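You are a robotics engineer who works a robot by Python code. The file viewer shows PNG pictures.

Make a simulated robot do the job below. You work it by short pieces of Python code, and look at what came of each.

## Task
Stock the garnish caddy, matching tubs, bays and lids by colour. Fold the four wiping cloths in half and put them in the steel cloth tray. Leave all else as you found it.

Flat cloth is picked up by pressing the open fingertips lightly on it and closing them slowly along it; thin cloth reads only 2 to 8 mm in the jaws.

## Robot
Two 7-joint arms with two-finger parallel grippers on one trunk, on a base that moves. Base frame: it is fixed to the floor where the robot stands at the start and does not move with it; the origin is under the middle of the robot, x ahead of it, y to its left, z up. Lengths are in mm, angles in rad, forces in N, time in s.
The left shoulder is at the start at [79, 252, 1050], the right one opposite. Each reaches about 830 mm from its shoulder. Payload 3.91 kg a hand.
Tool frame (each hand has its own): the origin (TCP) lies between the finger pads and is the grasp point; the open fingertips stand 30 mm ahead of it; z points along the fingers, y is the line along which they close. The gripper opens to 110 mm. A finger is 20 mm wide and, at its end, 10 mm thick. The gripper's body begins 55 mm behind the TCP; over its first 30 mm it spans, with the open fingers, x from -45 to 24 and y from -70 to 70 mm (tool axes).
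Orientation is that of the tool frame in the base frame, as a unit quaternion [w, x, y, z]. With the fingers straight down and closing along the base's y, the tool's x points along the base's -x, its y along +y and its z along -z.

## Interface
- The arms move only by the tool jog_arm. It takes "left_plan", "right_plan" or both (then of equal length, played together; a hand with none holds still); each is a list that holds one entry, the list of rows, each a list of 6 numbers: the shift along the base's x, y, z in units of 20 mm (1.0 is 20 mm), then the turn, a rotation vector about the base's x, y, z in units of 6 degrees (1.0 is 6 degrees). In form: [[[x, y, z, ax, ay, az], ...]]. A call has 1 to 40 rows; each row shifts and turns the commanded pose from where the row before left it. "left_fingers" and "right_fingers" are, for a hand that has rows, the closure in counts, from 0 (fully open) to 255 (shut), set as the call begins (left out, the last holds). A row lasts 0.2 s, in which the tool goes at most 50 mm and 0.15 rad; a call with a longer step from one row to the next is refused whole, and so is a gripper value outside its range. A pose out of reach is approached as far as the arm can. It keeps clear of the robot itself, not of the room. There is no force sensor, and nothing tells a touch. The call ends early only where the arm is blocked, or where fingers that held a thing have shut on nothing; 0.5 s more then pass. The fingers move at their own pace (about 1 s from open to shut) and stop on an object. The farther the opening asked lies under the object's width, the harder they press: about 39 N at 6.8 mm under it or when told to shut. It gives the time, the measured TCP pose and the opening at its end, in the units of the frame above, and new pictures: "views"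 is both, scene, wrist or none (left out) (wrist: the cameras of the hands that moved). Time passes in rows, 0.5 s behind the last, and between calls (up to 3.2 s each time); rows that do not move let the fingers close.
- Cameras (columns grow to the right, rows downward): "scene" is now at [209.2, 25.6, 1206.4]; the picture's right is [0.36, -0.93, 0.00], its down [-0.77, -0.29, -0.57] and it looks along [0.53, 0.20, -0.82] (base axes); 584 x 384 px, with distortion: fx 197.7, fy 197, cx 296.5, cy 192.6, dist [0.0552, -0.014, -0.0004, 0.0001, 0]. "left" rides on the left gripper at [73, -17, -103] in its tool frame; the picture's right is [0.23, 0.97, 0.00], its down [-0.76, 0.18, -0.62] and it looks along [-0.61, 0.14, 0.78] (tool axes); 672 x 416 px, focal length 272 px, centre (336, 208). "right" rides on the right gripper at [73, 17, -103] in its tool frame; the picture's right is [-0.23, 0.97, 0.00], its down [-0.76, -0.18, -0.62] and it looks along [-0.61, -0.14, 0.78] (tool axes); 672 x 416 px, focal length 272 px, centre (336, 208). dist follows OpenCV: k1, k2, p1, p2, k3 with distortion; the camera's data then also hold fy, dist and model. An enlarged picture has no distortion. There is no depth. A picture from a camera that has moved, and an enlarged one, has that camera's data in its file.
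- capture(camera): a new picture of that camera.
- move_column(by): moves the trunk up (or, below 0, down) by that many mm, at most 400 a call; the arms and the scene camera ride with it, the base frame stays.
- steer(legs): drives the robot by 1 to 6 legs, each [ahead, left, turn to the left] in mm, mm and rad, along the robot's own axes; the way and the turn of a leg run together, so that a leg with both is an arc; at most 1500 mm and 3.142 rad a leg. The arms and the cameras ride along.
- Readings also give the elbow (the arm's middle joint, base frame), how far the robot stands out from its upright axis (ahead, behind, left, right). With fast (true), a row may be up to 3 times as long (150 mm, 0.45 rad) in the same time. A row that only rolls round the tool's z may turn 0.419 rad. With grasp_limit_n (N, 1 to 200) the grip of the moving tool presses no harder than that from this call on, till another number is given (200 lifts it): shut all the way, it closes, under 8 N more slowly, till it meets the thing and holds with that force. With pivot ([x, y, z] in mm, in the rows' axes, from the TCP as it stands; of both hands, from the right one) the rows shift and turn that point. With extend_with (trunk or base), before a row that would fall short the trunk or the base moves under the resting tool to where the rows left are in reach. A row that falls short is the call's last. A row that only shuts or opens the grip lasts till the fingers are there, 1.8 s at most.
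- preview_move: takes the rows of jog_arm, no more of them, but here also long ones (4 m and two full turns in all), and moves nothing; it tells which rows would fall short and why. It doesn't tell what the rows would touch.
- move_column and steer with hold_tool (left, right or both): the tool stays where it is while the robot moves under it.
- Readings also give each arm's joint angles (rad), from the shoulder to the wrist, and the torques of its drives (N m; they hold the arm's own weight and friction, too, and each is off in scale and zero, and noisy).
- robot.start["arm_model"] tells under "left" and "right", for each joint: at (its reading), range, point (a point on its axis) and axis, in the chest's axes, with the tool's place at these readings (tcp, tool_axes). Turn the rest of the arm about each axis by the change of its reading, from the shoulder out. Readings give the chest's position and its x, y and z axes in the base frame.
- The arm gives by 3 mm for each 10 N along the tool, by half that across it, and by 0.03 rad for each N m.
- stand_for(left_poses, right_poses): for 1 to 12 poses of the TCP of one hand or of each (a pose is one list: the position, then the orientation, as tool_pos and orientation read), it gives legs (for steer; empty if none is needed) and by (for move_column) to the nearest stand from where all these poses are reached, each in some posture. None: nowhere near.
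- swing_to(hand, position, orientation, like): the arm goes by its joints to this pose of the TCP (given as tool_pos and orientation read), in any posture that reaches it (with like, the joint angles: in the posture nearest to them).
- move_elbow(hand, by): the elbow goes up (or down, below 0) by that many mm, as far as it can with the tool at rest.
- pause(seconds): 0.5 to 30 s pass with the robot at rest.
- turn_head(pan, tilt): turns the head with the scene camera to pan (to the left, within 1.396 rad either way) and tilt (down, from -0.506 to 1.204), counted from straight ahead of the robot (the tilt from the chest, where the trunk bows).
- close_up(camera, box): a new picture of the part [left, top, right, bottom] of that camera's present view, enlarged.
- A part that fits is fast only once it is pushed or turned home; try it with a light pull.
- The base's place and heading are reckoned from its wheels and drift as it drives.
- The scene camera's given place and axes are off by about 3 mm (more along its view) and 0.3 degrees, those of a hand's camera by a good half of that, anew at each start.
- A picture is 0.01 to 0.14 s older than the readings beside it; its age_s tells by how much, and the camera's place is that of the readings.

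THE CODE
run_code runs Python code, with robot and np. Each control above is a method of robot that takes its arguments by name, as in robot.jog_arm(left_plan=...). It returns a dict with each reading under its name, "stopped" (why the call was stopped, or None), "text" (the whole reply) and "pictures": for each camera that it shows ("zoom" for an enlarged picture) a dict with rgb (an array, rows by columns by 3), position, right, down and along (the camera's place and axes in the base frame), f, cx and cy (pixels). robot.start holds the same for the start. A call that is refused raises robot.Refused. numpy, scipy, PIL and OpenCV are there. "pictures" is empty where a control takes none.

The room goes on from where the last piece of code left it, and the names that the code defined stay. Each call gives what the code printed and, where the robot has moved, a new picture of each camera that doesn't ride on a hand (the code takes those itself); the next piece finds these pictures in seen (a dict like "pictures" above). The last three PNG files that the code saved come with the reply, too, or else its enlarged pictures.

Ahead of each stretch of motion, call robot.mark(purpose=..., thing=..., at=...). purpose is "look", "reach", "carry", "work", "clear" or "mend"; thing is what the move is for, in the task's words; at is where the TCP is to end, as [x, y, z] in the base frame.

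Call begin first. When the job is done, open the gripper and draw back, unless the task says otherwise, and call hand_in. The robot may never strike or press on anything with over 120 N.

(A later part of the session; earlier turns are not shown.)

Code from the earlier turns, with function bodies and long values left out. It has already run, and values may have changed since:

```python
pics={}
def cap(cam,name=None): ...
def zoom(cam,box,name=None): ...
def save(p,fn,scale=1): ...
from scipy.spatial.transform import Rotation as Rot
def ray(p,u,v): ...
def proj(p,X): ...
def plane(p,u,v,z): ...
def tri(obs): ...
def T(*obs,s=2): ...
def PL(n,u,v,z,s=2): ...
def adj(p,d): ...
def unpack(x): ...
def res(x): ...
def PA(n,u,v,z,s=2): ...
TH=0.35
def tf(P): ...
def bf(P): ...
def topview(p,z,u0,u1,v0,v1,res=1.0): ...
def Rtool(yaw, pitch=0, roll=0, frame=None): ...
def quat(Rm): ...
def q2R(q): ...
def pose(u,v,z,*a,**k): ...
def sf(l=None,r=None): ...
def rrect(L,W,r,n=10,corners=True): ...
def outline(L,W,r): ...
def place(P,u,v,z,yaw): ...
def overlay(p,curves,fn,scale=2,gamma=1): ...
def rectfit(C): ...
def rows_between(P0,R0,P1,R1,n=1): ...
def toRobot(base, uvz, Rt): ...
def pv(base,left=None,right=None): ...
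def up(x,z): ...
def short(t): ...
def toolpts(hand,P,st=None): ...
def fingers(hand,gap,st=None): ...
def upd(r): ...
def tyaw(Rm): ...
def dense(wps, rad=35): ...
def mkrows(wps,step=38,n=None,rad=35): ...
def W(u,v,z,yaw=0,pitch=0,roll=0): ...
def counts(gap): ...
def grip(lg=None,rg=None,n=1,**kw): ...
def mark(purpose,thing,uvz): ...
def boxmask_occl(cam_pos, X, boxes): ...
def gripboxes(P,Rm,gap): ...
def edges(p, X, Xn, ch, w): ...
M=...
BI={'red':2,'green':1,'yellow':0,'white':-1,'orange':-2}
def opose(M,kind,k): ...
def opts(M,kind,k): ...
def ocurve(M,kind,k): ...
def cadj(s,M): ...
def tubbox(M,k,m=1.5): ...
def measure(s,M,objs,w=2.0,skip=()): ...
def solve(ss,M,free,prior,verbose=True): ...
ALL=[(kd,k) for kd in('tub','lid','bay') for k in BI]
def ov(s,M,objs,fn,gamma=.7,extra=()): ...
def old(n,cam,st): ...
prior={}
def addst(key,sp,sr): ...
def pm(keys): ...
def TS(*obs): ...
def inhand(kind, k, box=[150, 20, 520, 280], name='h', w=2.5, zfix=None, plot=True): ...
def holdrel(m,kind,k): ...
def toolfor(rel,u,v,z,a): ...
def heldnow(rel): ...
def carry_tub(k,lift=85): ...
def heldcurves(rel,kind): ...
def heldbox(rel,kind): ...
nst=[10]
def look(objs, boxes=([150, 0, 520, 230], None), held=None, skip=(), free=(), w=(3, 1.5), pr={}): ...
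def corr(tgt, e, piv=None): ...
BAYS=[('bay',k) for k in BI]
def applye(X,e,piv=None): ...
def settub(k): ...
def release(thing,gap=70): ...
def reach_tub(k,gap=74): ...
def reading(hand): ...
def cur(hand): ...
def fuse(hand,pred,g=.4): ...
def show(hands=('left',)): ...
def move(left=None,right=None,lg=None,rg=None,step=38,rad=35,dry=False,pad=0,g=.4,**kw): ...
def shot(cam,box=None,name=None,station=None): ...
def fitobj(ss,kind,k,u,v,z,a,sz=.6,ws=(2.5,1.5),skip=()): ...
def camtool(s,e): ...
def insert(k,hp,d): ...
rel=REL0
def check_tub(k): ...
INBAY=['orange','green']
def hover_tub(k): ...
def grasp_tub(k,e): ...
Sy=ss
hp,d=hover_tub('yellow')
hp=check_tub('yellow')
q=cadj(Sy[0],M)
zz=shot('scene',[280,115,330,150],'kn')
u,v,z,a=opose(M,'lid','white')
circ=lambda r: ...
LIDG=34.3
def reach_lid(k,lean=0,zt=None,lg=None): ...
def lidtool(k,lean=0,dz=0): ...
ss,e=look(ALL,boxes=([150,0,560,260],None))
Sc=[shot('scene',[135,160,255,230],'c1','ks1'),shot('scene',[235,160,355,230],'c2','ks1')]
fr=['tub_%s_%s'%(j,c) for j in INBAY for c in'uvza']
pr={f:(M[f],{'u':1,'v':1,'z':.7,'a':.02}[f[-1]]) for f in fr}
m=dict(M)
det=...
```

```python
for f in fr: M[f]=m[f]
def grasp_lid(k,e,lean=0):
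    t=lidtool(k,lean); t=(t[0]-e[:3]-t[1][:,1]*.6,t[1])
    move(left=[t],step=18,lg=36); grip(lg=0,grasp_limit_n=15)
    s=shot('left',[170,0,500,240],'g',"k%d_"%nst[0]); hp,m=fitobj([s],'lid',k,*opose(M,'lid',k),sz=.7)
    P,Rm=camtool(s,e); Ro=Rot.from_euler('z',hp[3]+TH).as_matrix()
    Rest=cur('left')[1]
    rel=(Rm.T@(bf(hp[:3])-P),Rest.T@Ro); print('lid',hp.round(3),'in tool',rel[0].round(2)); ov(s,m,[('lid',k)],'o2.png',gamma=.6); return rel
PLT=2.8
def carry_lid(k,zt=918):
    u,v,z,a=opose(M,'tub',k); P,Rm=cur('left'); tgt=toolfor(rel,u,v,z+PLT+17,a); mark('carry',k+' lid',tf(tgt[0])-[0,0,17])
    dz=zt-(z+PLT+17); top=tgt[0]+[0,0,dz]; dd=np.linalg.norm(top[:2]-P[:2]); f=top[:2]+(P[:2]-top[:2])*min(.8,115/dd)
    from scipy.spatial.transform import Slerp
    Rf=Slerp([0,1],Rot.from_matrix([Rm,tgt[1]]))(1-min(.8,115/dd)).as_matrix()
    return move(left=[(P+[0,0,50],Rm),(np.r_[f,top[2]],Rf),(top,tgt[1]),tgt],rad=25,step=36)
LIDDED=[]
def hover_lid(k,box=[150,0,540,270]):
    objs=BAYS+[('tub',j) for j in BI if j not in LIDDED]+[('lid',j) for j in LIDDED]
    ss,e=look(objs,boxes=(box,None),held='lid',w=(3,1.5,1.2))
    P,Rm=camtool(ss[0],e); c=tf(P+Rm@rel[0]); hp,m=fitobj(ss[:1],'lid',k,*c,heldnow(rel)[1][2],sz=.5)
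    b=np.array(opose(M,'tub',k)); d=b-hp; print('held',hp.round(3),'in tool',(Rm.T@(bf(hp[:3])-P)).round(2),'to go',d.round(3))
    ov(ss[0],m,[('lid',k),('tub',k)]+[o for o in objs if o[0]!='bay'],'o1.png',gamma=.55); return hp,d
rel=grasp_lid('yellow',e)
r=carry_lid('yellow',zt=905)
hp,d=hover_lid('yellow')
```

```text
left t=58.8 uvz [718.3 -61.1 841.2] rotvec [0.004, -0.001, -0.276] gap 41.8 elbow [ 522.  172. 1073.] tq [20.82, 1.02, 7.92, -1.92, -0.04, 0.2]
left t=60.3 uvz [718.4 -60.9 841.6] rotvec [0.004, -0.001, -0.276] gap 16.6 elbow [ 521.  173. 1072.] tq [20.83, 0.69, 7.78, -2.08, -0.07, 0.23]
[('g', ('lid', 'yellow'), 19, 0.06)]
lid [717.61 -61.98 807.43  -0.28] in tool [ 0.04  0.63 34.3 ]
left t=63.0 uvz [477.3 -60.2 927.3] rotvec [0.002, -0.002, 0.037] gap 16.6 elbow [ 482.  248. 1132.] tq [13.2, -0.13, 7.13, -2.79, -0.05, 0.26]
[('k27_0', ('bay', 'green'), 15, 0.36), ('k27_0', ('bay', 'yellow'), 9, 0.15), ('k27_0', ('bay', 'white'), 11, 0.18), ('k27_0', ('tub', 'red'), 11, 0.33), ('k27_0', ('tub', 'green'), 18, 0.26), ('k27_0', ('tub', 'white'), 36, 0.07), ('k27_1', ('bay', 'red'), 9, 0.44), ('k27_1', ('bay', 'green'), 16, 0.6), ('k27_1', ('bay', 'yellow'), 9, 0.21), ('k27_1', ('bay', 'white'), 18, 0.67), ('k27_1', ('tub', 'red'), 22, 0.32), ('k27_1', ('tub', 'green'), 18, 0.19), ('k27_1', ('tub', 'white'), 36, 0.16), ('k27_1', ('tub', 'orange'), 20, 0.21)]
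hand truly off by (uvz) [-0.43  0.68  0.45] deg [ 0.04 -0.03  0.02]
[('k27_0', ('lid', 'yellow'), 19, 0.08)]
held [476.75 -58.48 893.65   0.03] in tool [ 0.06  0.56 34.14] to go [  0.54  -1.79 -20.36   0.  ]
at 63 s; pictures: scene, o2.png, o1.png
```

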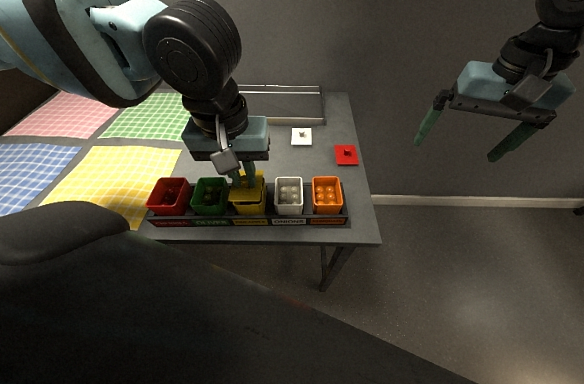

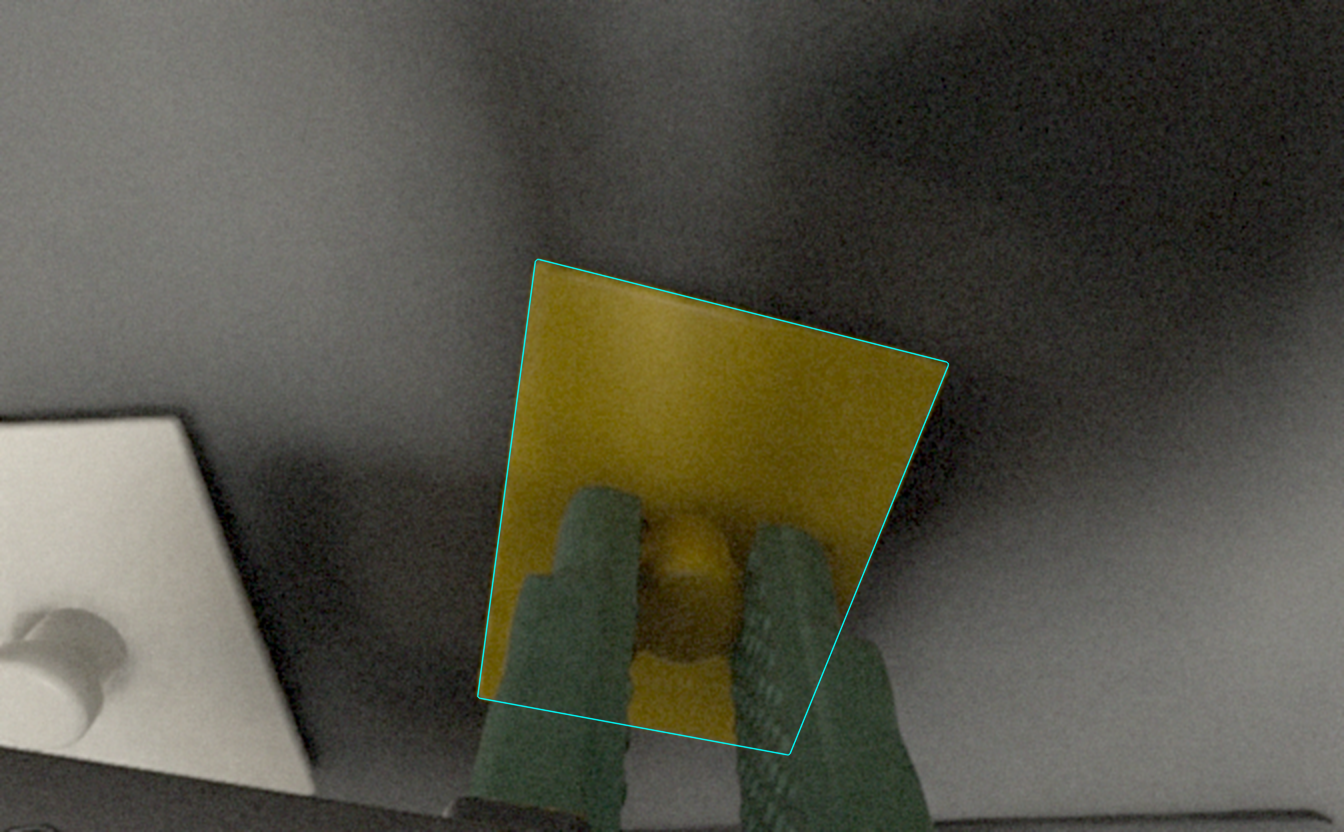

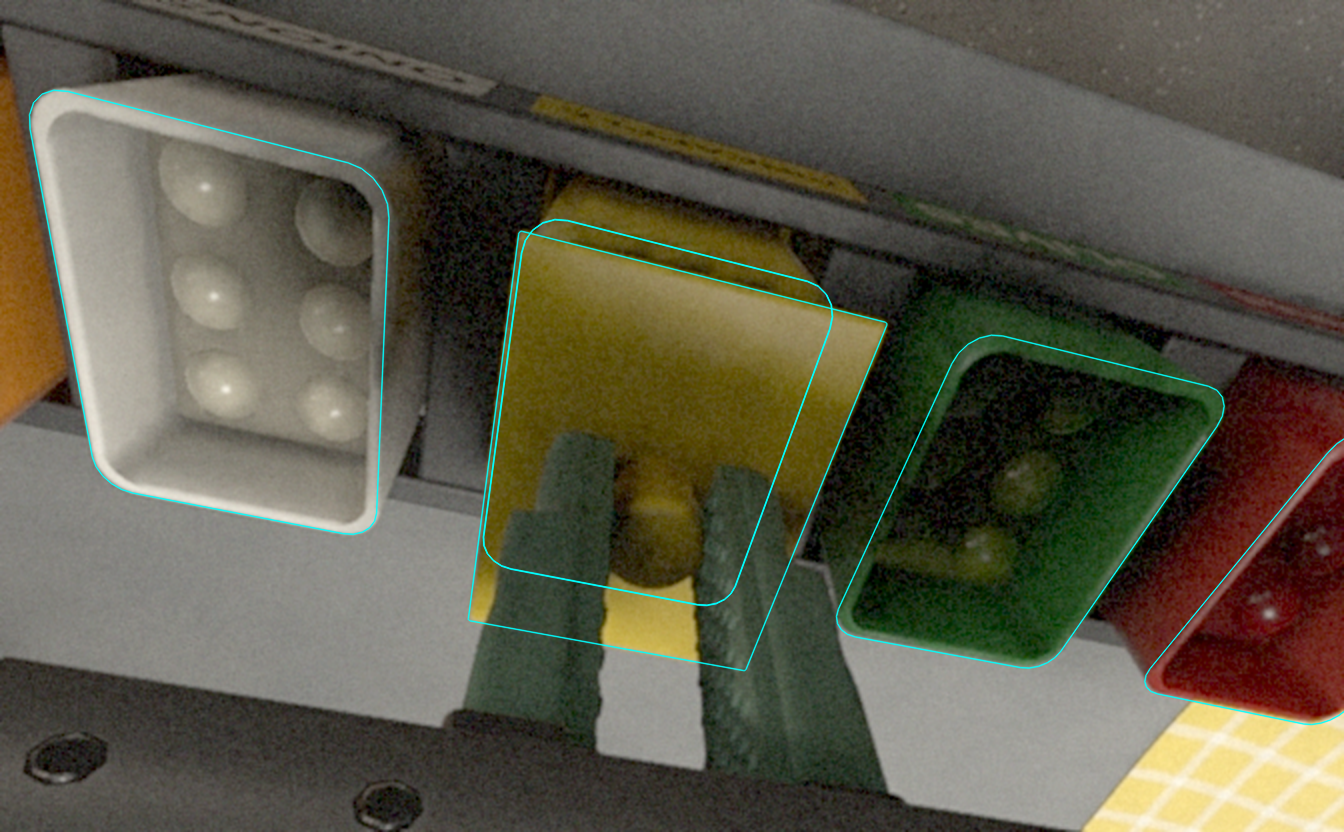

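```python
def set_lid(k,hp,d,press=1.2):
    P,Rm=cur('left'); c=P+Rm@rel[0]; Rz=Rot.from_euler('z',d[3]).as_matrix(); R1=Rz@Rm; P1=c+Rz@(P-c)
    t=(P1+bf([d[0],d[1],d[2]+PLT-press]),R1)
    move(left=[(P1+bf([d[0],d[1],-6]),R1),t],step=5,rad=3,g=0); print('held up by',(reading('left')[0]-t[0]).round(1))
def check_lid(k):
    objs=BAYS+[('tub',j) for j in BI if j not in LIDDED and j!=k]+[('lid',j) for j in LIDDED]
    ss,e=look(objs,boxes=([150,0,540,270],None),held='lid',w=(3,1.5,1.2))
    u,v,z,a=opose(M,'tub',k); P,Rm=camtool(ss[0],e); c=tf(P+Rm@rel[0]); hp,m=fitobj(ss[:1],'lid',k,*c,a,sz=1); print('lid',hp.round(3),'tub',np.round([u,v,z,a],3))
    ov(ss[0],m,[('lid',k),('tub',k)],'o1.png',gamma=.55)
    q=proj(cadj(Sc[0],M)|{k_:pics['s1'][k_] for k_ in('f','cx','cy','fy','dist')},bf([u,v,z]))[0]
    s=shot('scene',[int(q[0]-48),int(q[1]-28),int(q[0]+48),int(q[1]+35)],'lc','ks1'); save(np.clip((s['p']['rgb']/255.)**.7*255,0,255).astype(np.uint8),'o2.png',2)
    return hp
d[1]=-1.5
set_lid('yellow',hp,d); hp=check_lid('yellow')
```

```text
left t=64.4 uvz [478.2 -61.9 909.6] rotvec [-0.0, -0.002, 0.034] gap 16.6 elbow [ 486.  245. 1123.] tq [12.49, -0.17, 6.7, -1.96, -0.11, 0.3]
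held up by [0.2 0.3 1. ]
[('k28_0', ('bay', 'green'), 11, 0.32), ('k28_0', ('bay', 'yellow'), 9, 0.08), ('k28_0', ('bay', 'white'), 17, 0.58), ('k28_0', ('tub', 'red'), 7, 0.27), ('k28_0', ('tub', 'green'), 19, 0.15), ('k28_0', ('tub', 'white'), 32, 0.08), ('k28_1', ('bay', 'red'), 9, 0.43), ('k28_1', ('bay', 'green'), 11, 0.08), ('k28_1', ('bay', 'yellow'), 9, 0.02), ('k28_1', ('bay', 'white'), 17, 0.63), ('k28_1', ('tub', 'red'), 21, 0.23), ('k28_1', ('tub', 'green'), 22, 0.2), ('k28_1', ('tub', 'white'), 36, 0.1), ('k28_1', ('tub', 'orange'), 19, 0.19)]
hand truly off by (uvz) [0.04 0.58 0.19] deg [0.1  0.   0.03]
[('k28_0', ('lid', 'yellow'), 19, 0.06)]
lid [478.   -60.14 875.68   0.04] tub [477.28 -60.27 873.29   0.03]
at 64 s; pictures: scene, o1.png, o2.png
```

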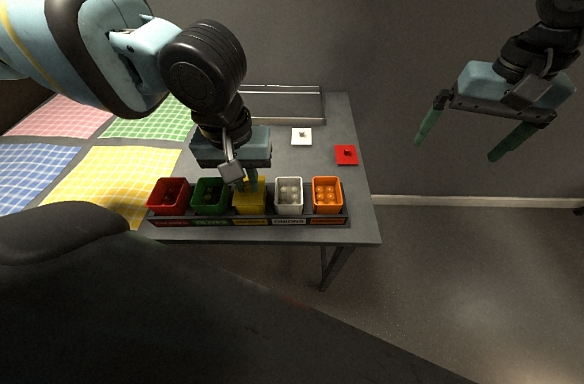

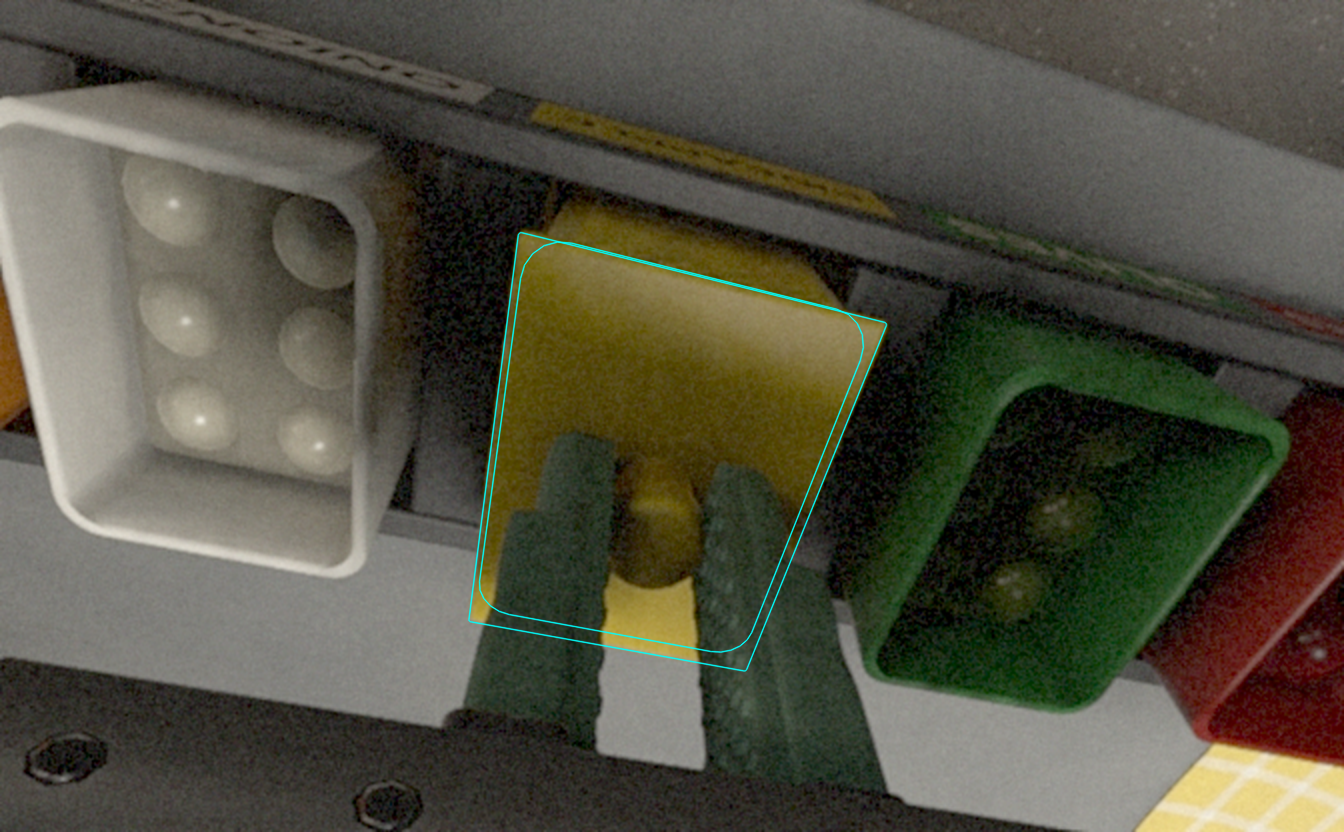

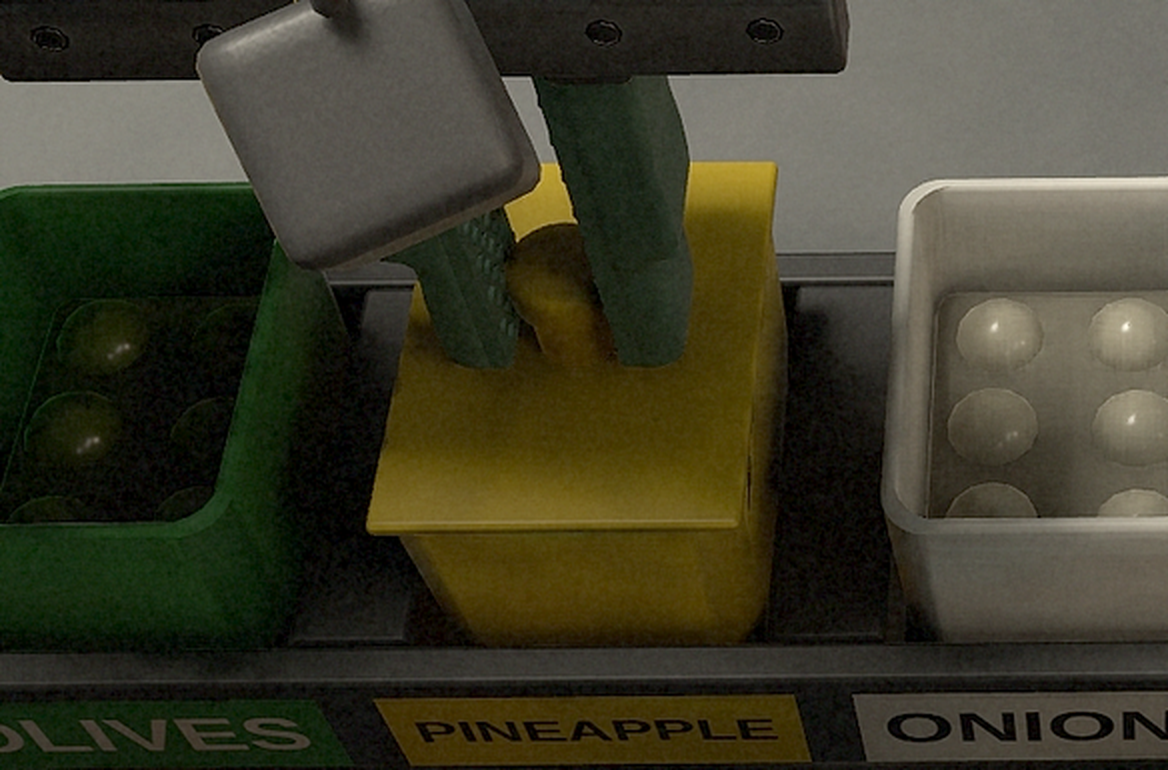

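```python
P0,R0=cur('left'); mark('work','yellow lid',tf(P0))
move(left=[(P0+[0,0,-13],R0)],step=4,g=0); print('held up by',(reading('left')[0]-cur('left')[0]).round(1))
hp=check_lid('yellow')
```

```text
left t=65.8 uvz [478.  -62.2 904.5] rotvec [0.001, -0.006, 0.037] gap 16.6 elbow [ 487.  245. 1120.] tq [6.2, -1.31, 1.9, -1.07, -0.36, 0.9]
held up by [0.1 0.  8.9]
[('k29_0', ('bay', 'green'), 9, 0.29), ('k29_0', ('bay', 'yellow'), 9, 0.08), ('k29_0', ('bay', 'white'), 14, 0.33), ('k29_0', ('tub', 'red'), 6, 0.15), ('k29_0', ('tub', 'green'), 15, 0.11), ('k29_0', ('tub', 'white'), 30, 0.09), ('k29_1', ('bay', 'red'), 9, 0.52), ('k29_1', ('bay', 'green'), 11, 0.24), ('k29_1', ('bay', 'yellow'), 9, 0.01), ('k29_1', ('bay', 'white'), 17, 0.68), ('k29_1', ('tub', 'red'), 21, 0.15), ('k29_1', ('tub', 'green'), 18, 0.18), ('k29_1', ('tub', 'white'), 36, 0.17), ('k29_1', ('tub', 'orange'), 18, 0.19)]
hand truly off by (uvz) [-0.02  0.72  0.11] deg [ 0.01 -0.05  0.03]
Traceback (most recent call last):
  File "code36", line 9, in check_lid
    u,v,z,a=opose(M,'tub',k); P,Rm=camtool(ss[0],e); c=tf(P+Rm@rel[0]); hp,m=fitobj(ss[:1],'lid',k,*c,a,sz=1); print('lid',hp.round(3),'tub',np.round([u,v,z,a],3))
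                                                                             ~~~~~~^^^^^^^^^^^^^^^^^^^^^^^^^^
  File "code25", line 41, in fitobj
    det=solve(s2,m,[b+c for c in'uvza'],{b+'z':(z,sz),b+'u':(u,3),b+'v':(v,3),b+'a':(a,.05)})
  File "code16", line 100, in solve
    o=least_squares(res,x0,x_scale=[0.02 if k.endswith('_a') else 1 for k in free],max_nfev=25); M.update(zip(free,o.x))
  File "code16", line 98, in res
    r=np.concatenate(r); r=np.sign(r)*np.sqrt(2*np.log1p(r*r/2))*.6
ValueError: need at least one array to concatenate
at 66 s; pictures: scene, 236_zoom.png
```

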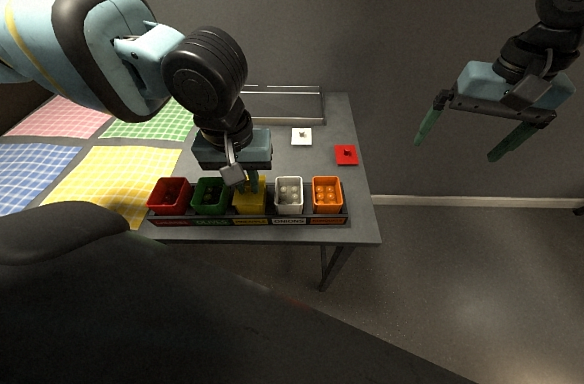

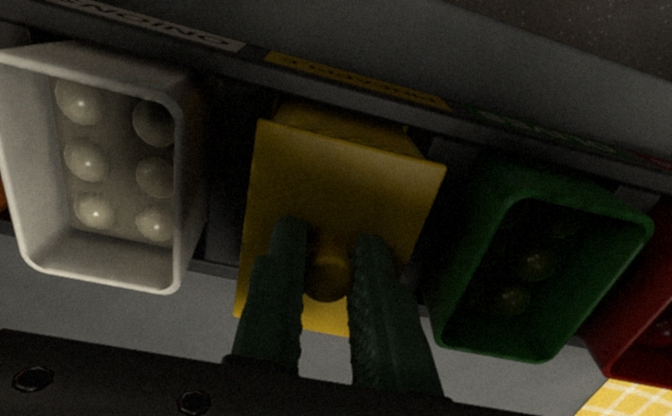

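```python
s=shot('left',[150,0,540,270],'pp','k29_'); u,v,z,a=opose(M,'tub','yellow')
hp,m=fitobj([s],'lid','yellow',478,-60.1,875.5,a,sz=2); print(hp)
ov(s,m,[('lid','yellow')],'o1.png',gamma=.55)
s=shot('scene',[215,172,285,222],'lc2','ks1'); ov(s,m,[('lid','yellow')],'o2.png',gamma=.6); save(np.clip((s['p']['rgb']/255.)**.6*255,0,255).astype(np.uint8),'o3.png',2)
```

```text
[('pp', ('lid', 'yellow'), 19, 0.09)]
[477.96 -60.19 875.68   0.03]
at 66 s; pictures: o1.png, o2.png, o3.png
```

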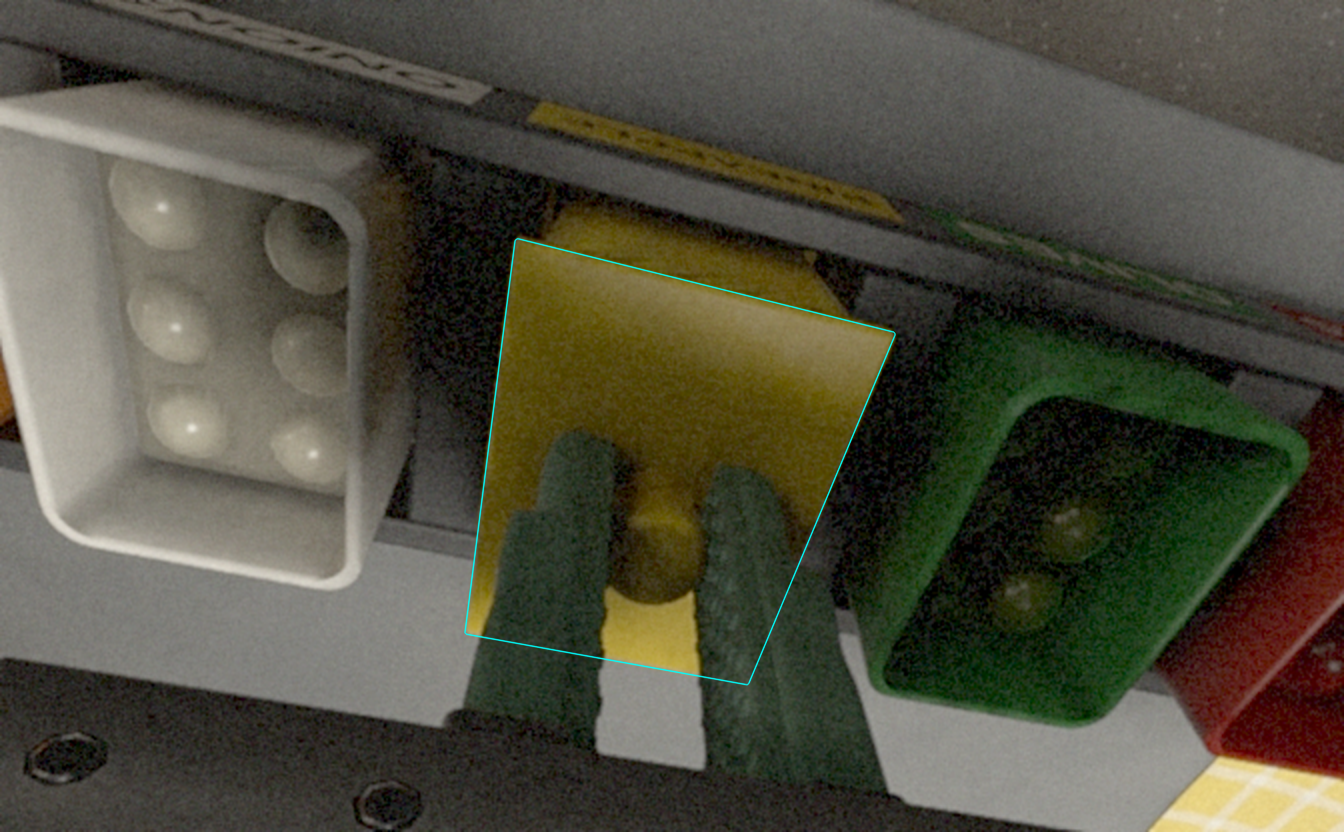

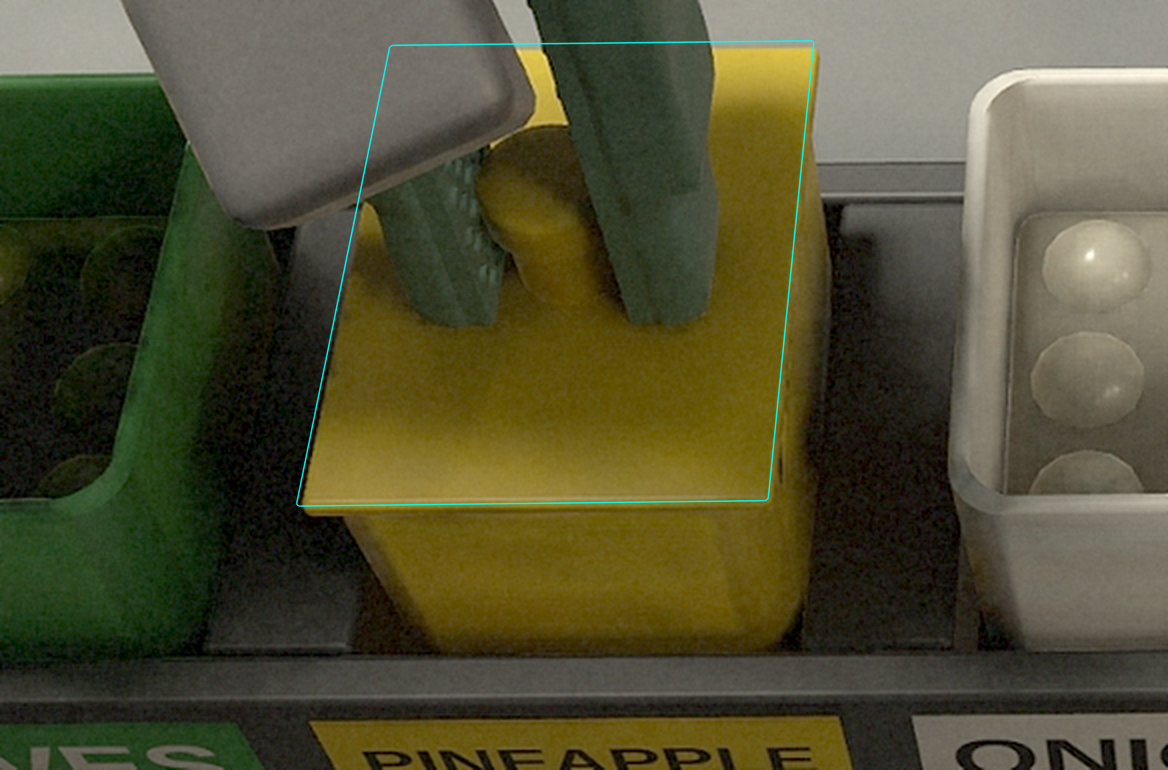

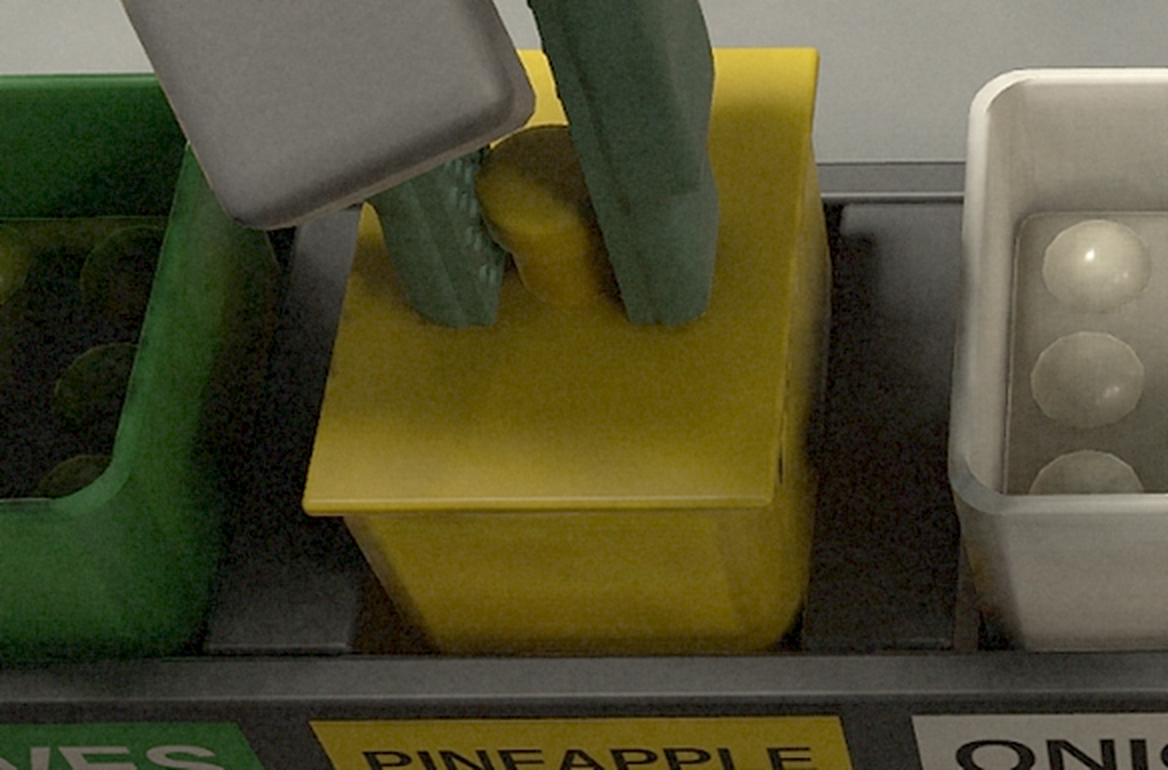

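```python
P0,R0=cur('left'); move(left=[(P0+[0,0,12.2],R0)],step=6,g=0)
s2=shot('scene',[215,172,285,222],'lc3','ks1')
g_=lambda p:np.clip((p['rgb']/255.)**.6*255,0,255).astype(np.uint8)
save(np.concatenate([g_(s['p'])[200:385,130:440],g_(s2['p'])[200:385,130:440]],1),'o3.png',2)
s3=shot('left',[150,0,540,270],'pp2'); save(g_(s3['p']),'o2.png',2)
```

```text
left t=66.9 uvz [478.2 -62.  908. ] rotvec [0.002, -0.002, 0.034] gap 16.6 elbow [ 487.  245. 1121.] tq [14.21, -0.37, 7.04, -2.43, 0.02, 0.16]
at 67 s; pictures: scene, o3.png, o2.png
```

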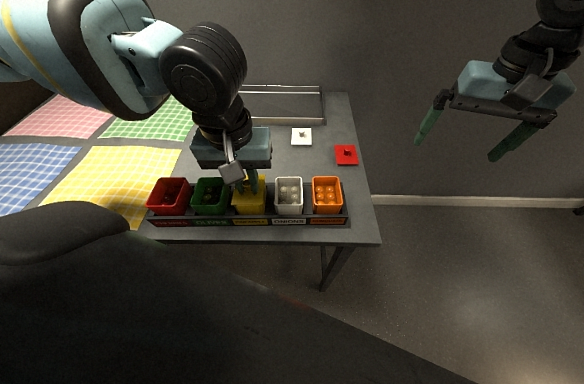

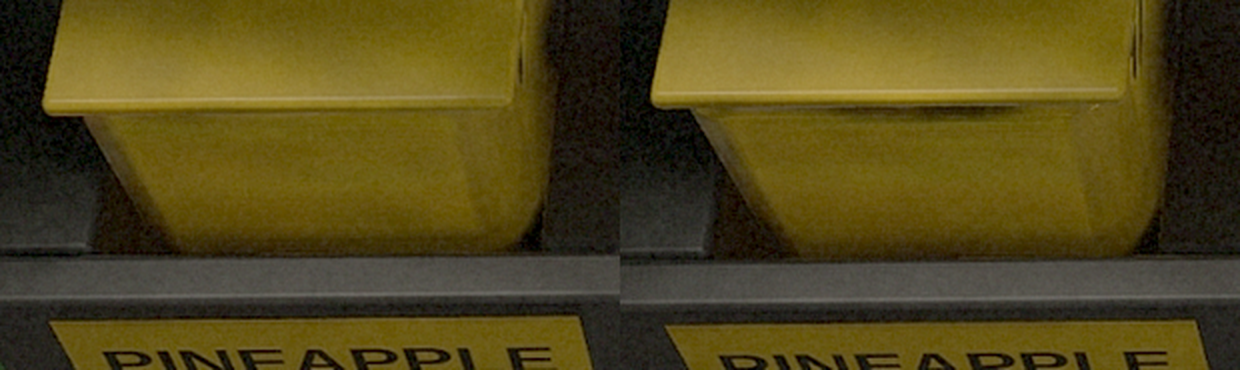

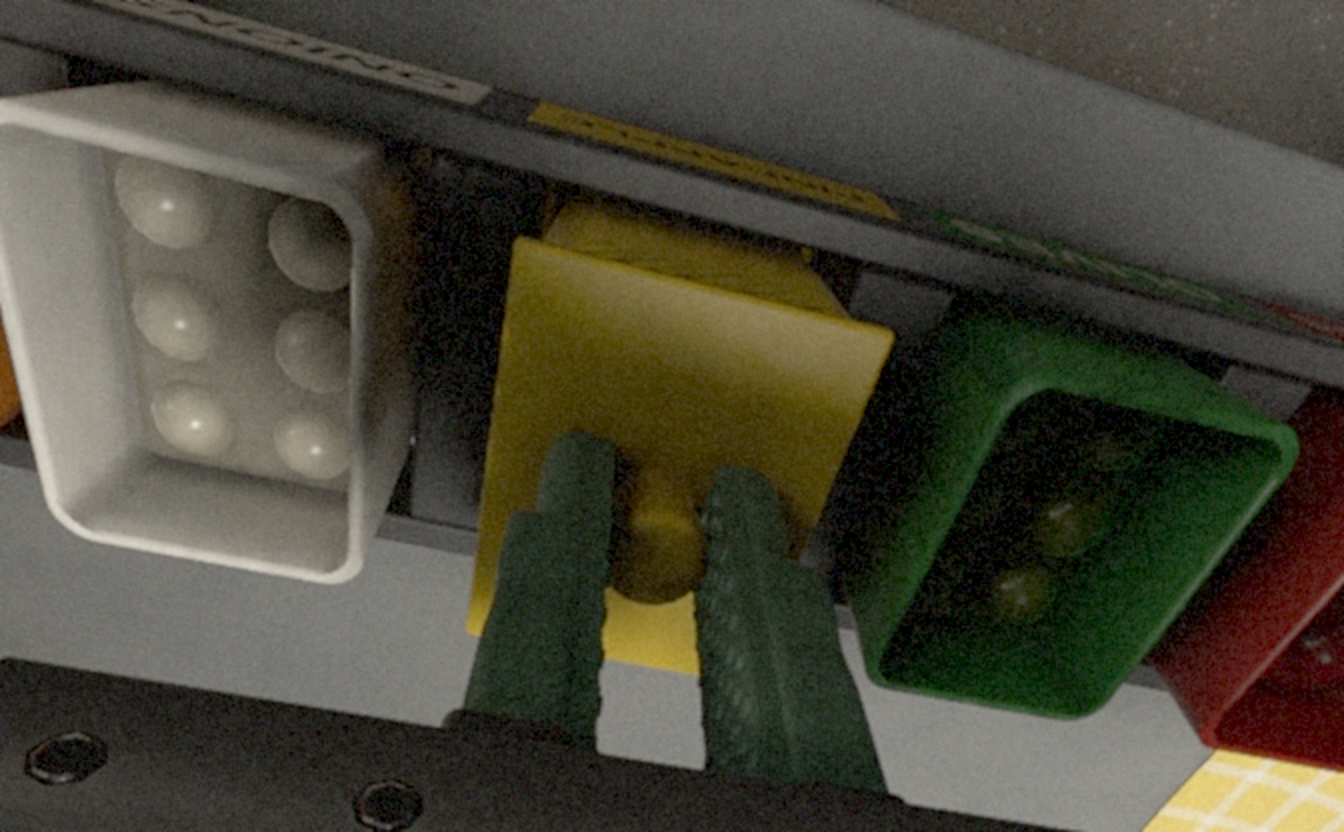

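```python
P0,R0=cur('left'); move(left=[(P0+[0,0,-4],R0)],step=6,g=0)
def done_lid(k,hp):
    P,Rm=cur('left'); mark('clear',k+' lid',tf(P)+[0,0,35]); grip(lg=38)
    M['lid_%s_u'%k],M['lid_%s_v'%k],M['lid_%s_z'%k],M['lid_%s_a'%k]=hp; LIDDED.append(k)
done_lid('yellow',hp)
def objsnow(): return BAYS+[('tub',j) for j in BI if j not in LIDDED]+[('lid',j) for j in BI]
r=reach_lid('white',zt=945)
ss,e=look(objsnow(),boxes=([150,0,560,260],None))
assert np.abs(e[:2]).max()<3.5
rel=grasp_lid('white',e)
r=carry_lid('white',zt=915)
hp,d=hover_lid('white')
```

```text
left t=67.8 uvz [478.4 -61.9 904.8] rotvec [-0.0, -0.002, 0.034] gap 16.6 elbow [ 486.  245. 1124.] tq [13.86, -0.44, 6.49, -2.39, 0.06, 0.28]
left t=68.4 uvz [478.2 -62.3 904.7] rotvec [-0.0, -0.002, 0.034] gap 37.4 elbow [ 486.  245. 1124.] tq [12.34, -0.65, 6.37, -2.03, -0.07, 0.03]
left t=71.1 uvz [ 731.  -166.9  873.3] rotvec [0.0, 0.002, 0.002] gap 37.4 elbow [ 529.   65. 1081.] tq [23.74, 0.99, 6.61, -2.08, -0.1, 0.22]
[('k30_0', ('lid', 'white'), 26, 0.05), ('k30_1', ('lid', 'red'), 9, 0.09), ('k30_1', ('lid', 'green'), 8, 0.05), ('k30_1', ('lid', 'white'), 26, 0.11)]
hand truly off by (uvz) [-1.16 -2.28 -1.78] deg [-0.17  0.07  0.12]
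left t=72.2 uvz [ 731.9 -166.   843.4] rotvec [0.0, 0.0, -0.0] gap 37.4 elbow [ 530.   64. 1070.] tq [23.58, 1.79, 6.71, -2.01, -0.11, 0.26]
left t=73.6 uvz [ 732.  -166.   843.5] rotvec [0.0, 0.0, -0.0] gap 16.6 elbow [ 530.   64. 1070.] tq [23.44, 1.69, 6.56, -2.24, -0.05, 0.19]
[('g', ('lid', 'white'), 20, 0.06)]
lid [ 730.2  -167.13  806.88   -0.  ] in tool [ 0.43  0.61 34.83]
left t=76.2 uvz [ 480.1 -141.6  926.5] rotvec [0.0, 0.0, 0.037] gap 16.6 elbow [ 510.  164. 1145.] tq [16.03, 0.87, 7.59, -2.95, -0.05, 0.21]
[('k31_0', ('bay', 'yellow'), 9, 0.1), ('k31_0', ('bay', 'white'), 9, 0.22), ('k31_0', ('bay', 'orange'), 8, 0.35), ('k31_0', ('tub', 'green'), 9, 0.17), ('k31_0', ('tub', 'white'), 5, 0.09), ('k31_0', ('tub', 'orange'), 36, 0.15), ('k31_0', ('lid', 'yellow'), 21, 0.48), ('k31_1', ('bay', 'red'), 6, 0.29), ('k31_1', ('bay', 'green'), 9, 0.31), ('k31_1', ('bay', 'yellow'), 9, 0.03), ('k31_1', ('bay', 'white'), 9, 0.49), ('k31_1', ('bay', 'orange'), 9, 0.68), ('k31_1', ('tub', 'red'), 9, 0.64), ('k31_1', ('tub', 'green'), 25, 0.51), ('k31_1', ('tub', 'orange'), 35, 0.05), ('k31_1', ('lid', 'yellow'), 22, 0.57)]
hand truly off by (uvz) [-0.94 -0.32  0.21] deg [ 0.21 -0.03  0.09]
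[('k31_0', ('lid', 'white'), 18, 0.06)]
held [ 478.63 -140.71  891.99    0.04] in tool [ 0.21  0.68 34.83] to go [  1.3   -0.57 -19.83  -0.01]
at 76 s; pictures: scene, o2.png, o1.png
```

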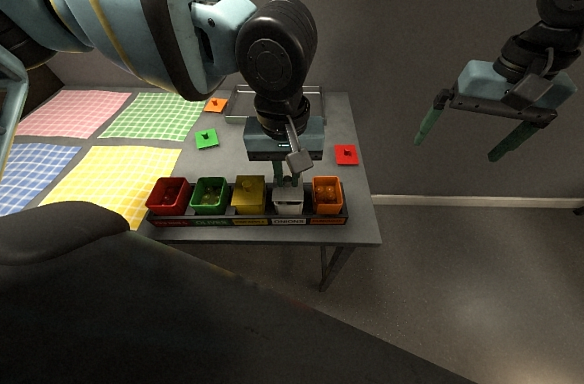

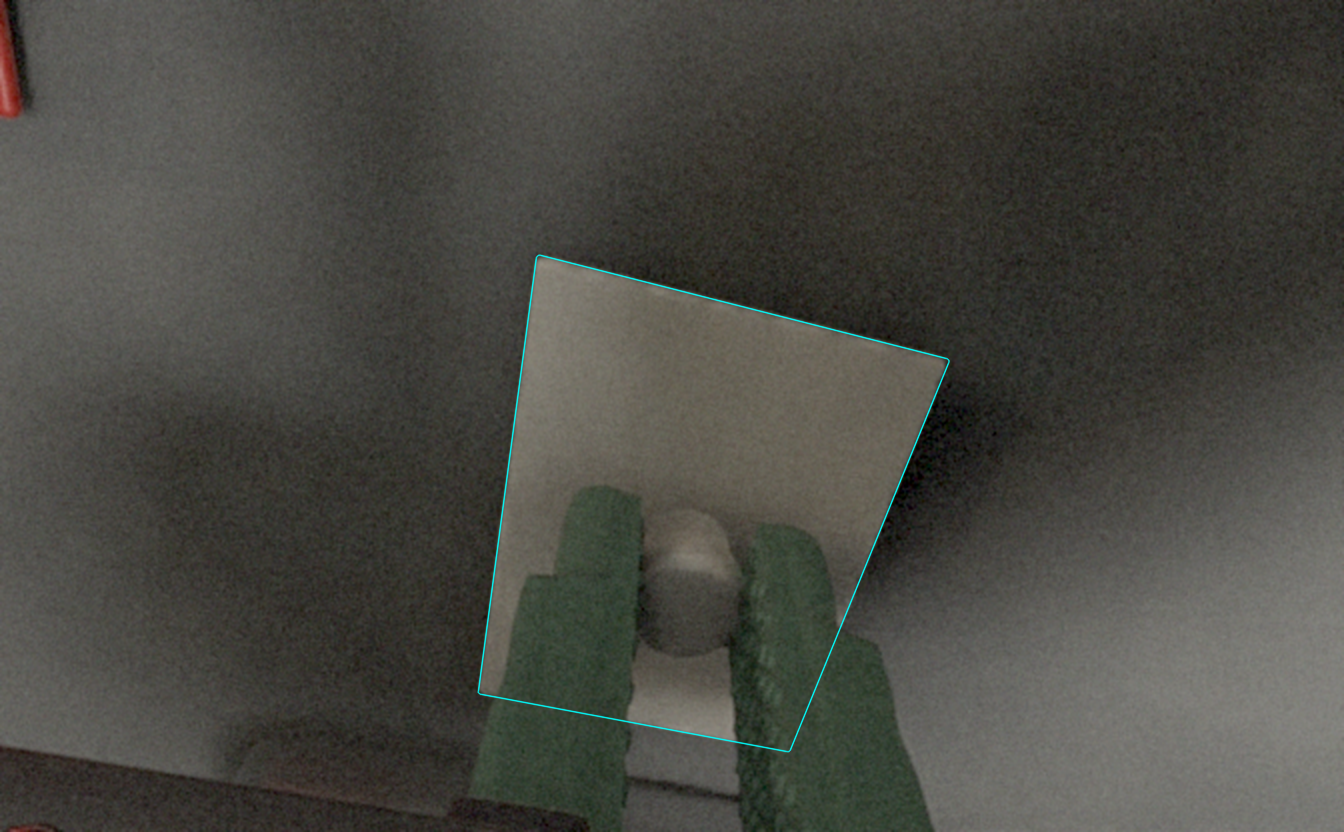

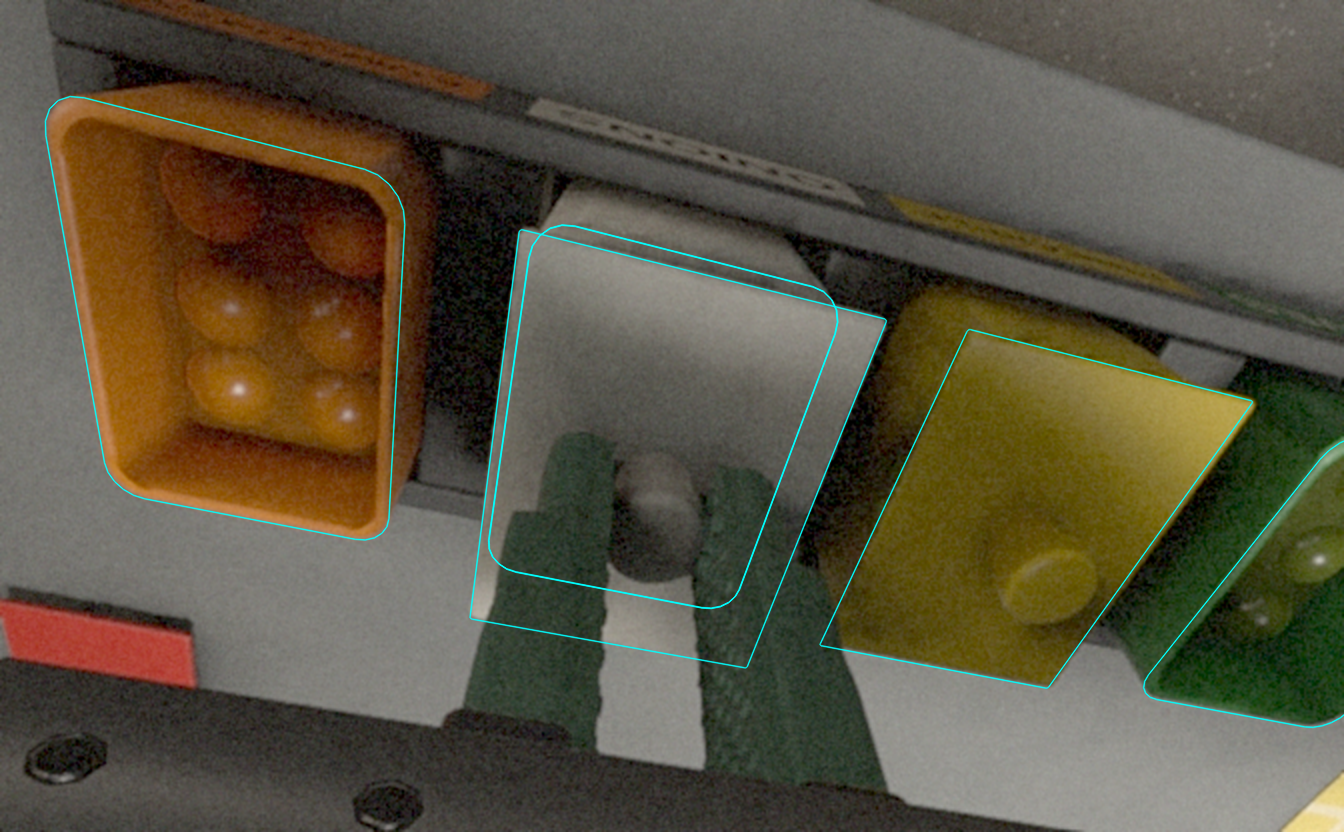

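```python
set_lid('white',hp,d,press=1.5); hp=check_lid('white')
for ln in(0.3,0.4,0.5):
    t=lidtool('orange',ln,32); t0=lidtool('orange',ln,0); P,Rm=cur('left')
    Ro=Rot.from_euler('z',M['lid_orange_a']+TH).as_matrix(); rl=(t0[1].T@(bf(opose(M,'lid','orange')[:3])-t0[0]),t0[1].T@Ro)
    u,v,z,a=opose(M,'tub','orange'); tg=toolfor(rl,u,v,z+20,a); tg2=toolfor(rl,u,v,z+2,a)
    w=[cur('left'),(P+[0,0,40],Rm),t,t0,(t0[0]+[0,0,60],t0[1]),(tg[0]+[0,0,25],tg[1]),tg2]
    print(ln,tf(t0[0]),rl[0],robot.preview_move(left_plan=[mkrows(w,n=40,rad=20)])['text'])
```

```text
left t=77.6 uvz [ 481.9 -142.4  914.6] rotvec [-0.003, -0.004, 0.026] gap 16.6 elbow [ 512.  163. 1137.] tq [10.12, -0.89, 3.76, -1.57, -0.27, 0.57]
held up by [0.3 0.1 6.4]
[('k32_0', ('bay', 'yellow'), 9, 0.1), ('k32_0', ('bay', 'white'), 9, 0.12), ('k32_0', ('bay', 'orange'), 8, 0.29), ('k32_0', ('tub', 'green'), 8, 0.25), ('k32_0', ('tub', 'orange'), 36, 0.16), ('k32_0', ('lid', 'yellow'), 18, 0.4), ('k32_1', ('bay', 'green'), 9, 0.45), ('k32_1', ('bay', 'yellow'), 9, 0.08), ('k32_1', ('bay', 'white'), 9, 0.17), ('k32_1', ('bay', 'orange'), 8, 0.23), ('k32_1', ('tub', 'red'), 7, 1.33), ('k32_1', ('tub', 'green'), 25, 0.32), ('k32_1', ('tub', 'orange'), 36, 0.15), ('k32_1', ('lid', 'yellow'), 21, 1.04)]
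hand truly off by (uvz) [-0.75  0.39  0.15] deg [-0.08 -0.03  0.01]
[('k32_0', ('lid', 'white'), 17, 0.12)]
lid [ 481.96 -141.31  879.2     0.02] tub [ 479.93 -141.29  872.16    0.03]
0.3 [878.65 130.94 843.09] [ 4.97 -0.   36.06] every row is in reach
0.4 [876.78 131.14 843.  ] [ 6.78 -0.   36.03] every row is in reach
0.5 [874.99 131.34 842.6 ] [ 8.57  0.   35.68] every row is in reach
at 78 s; pictures: scene, o1.png, o2.png
```

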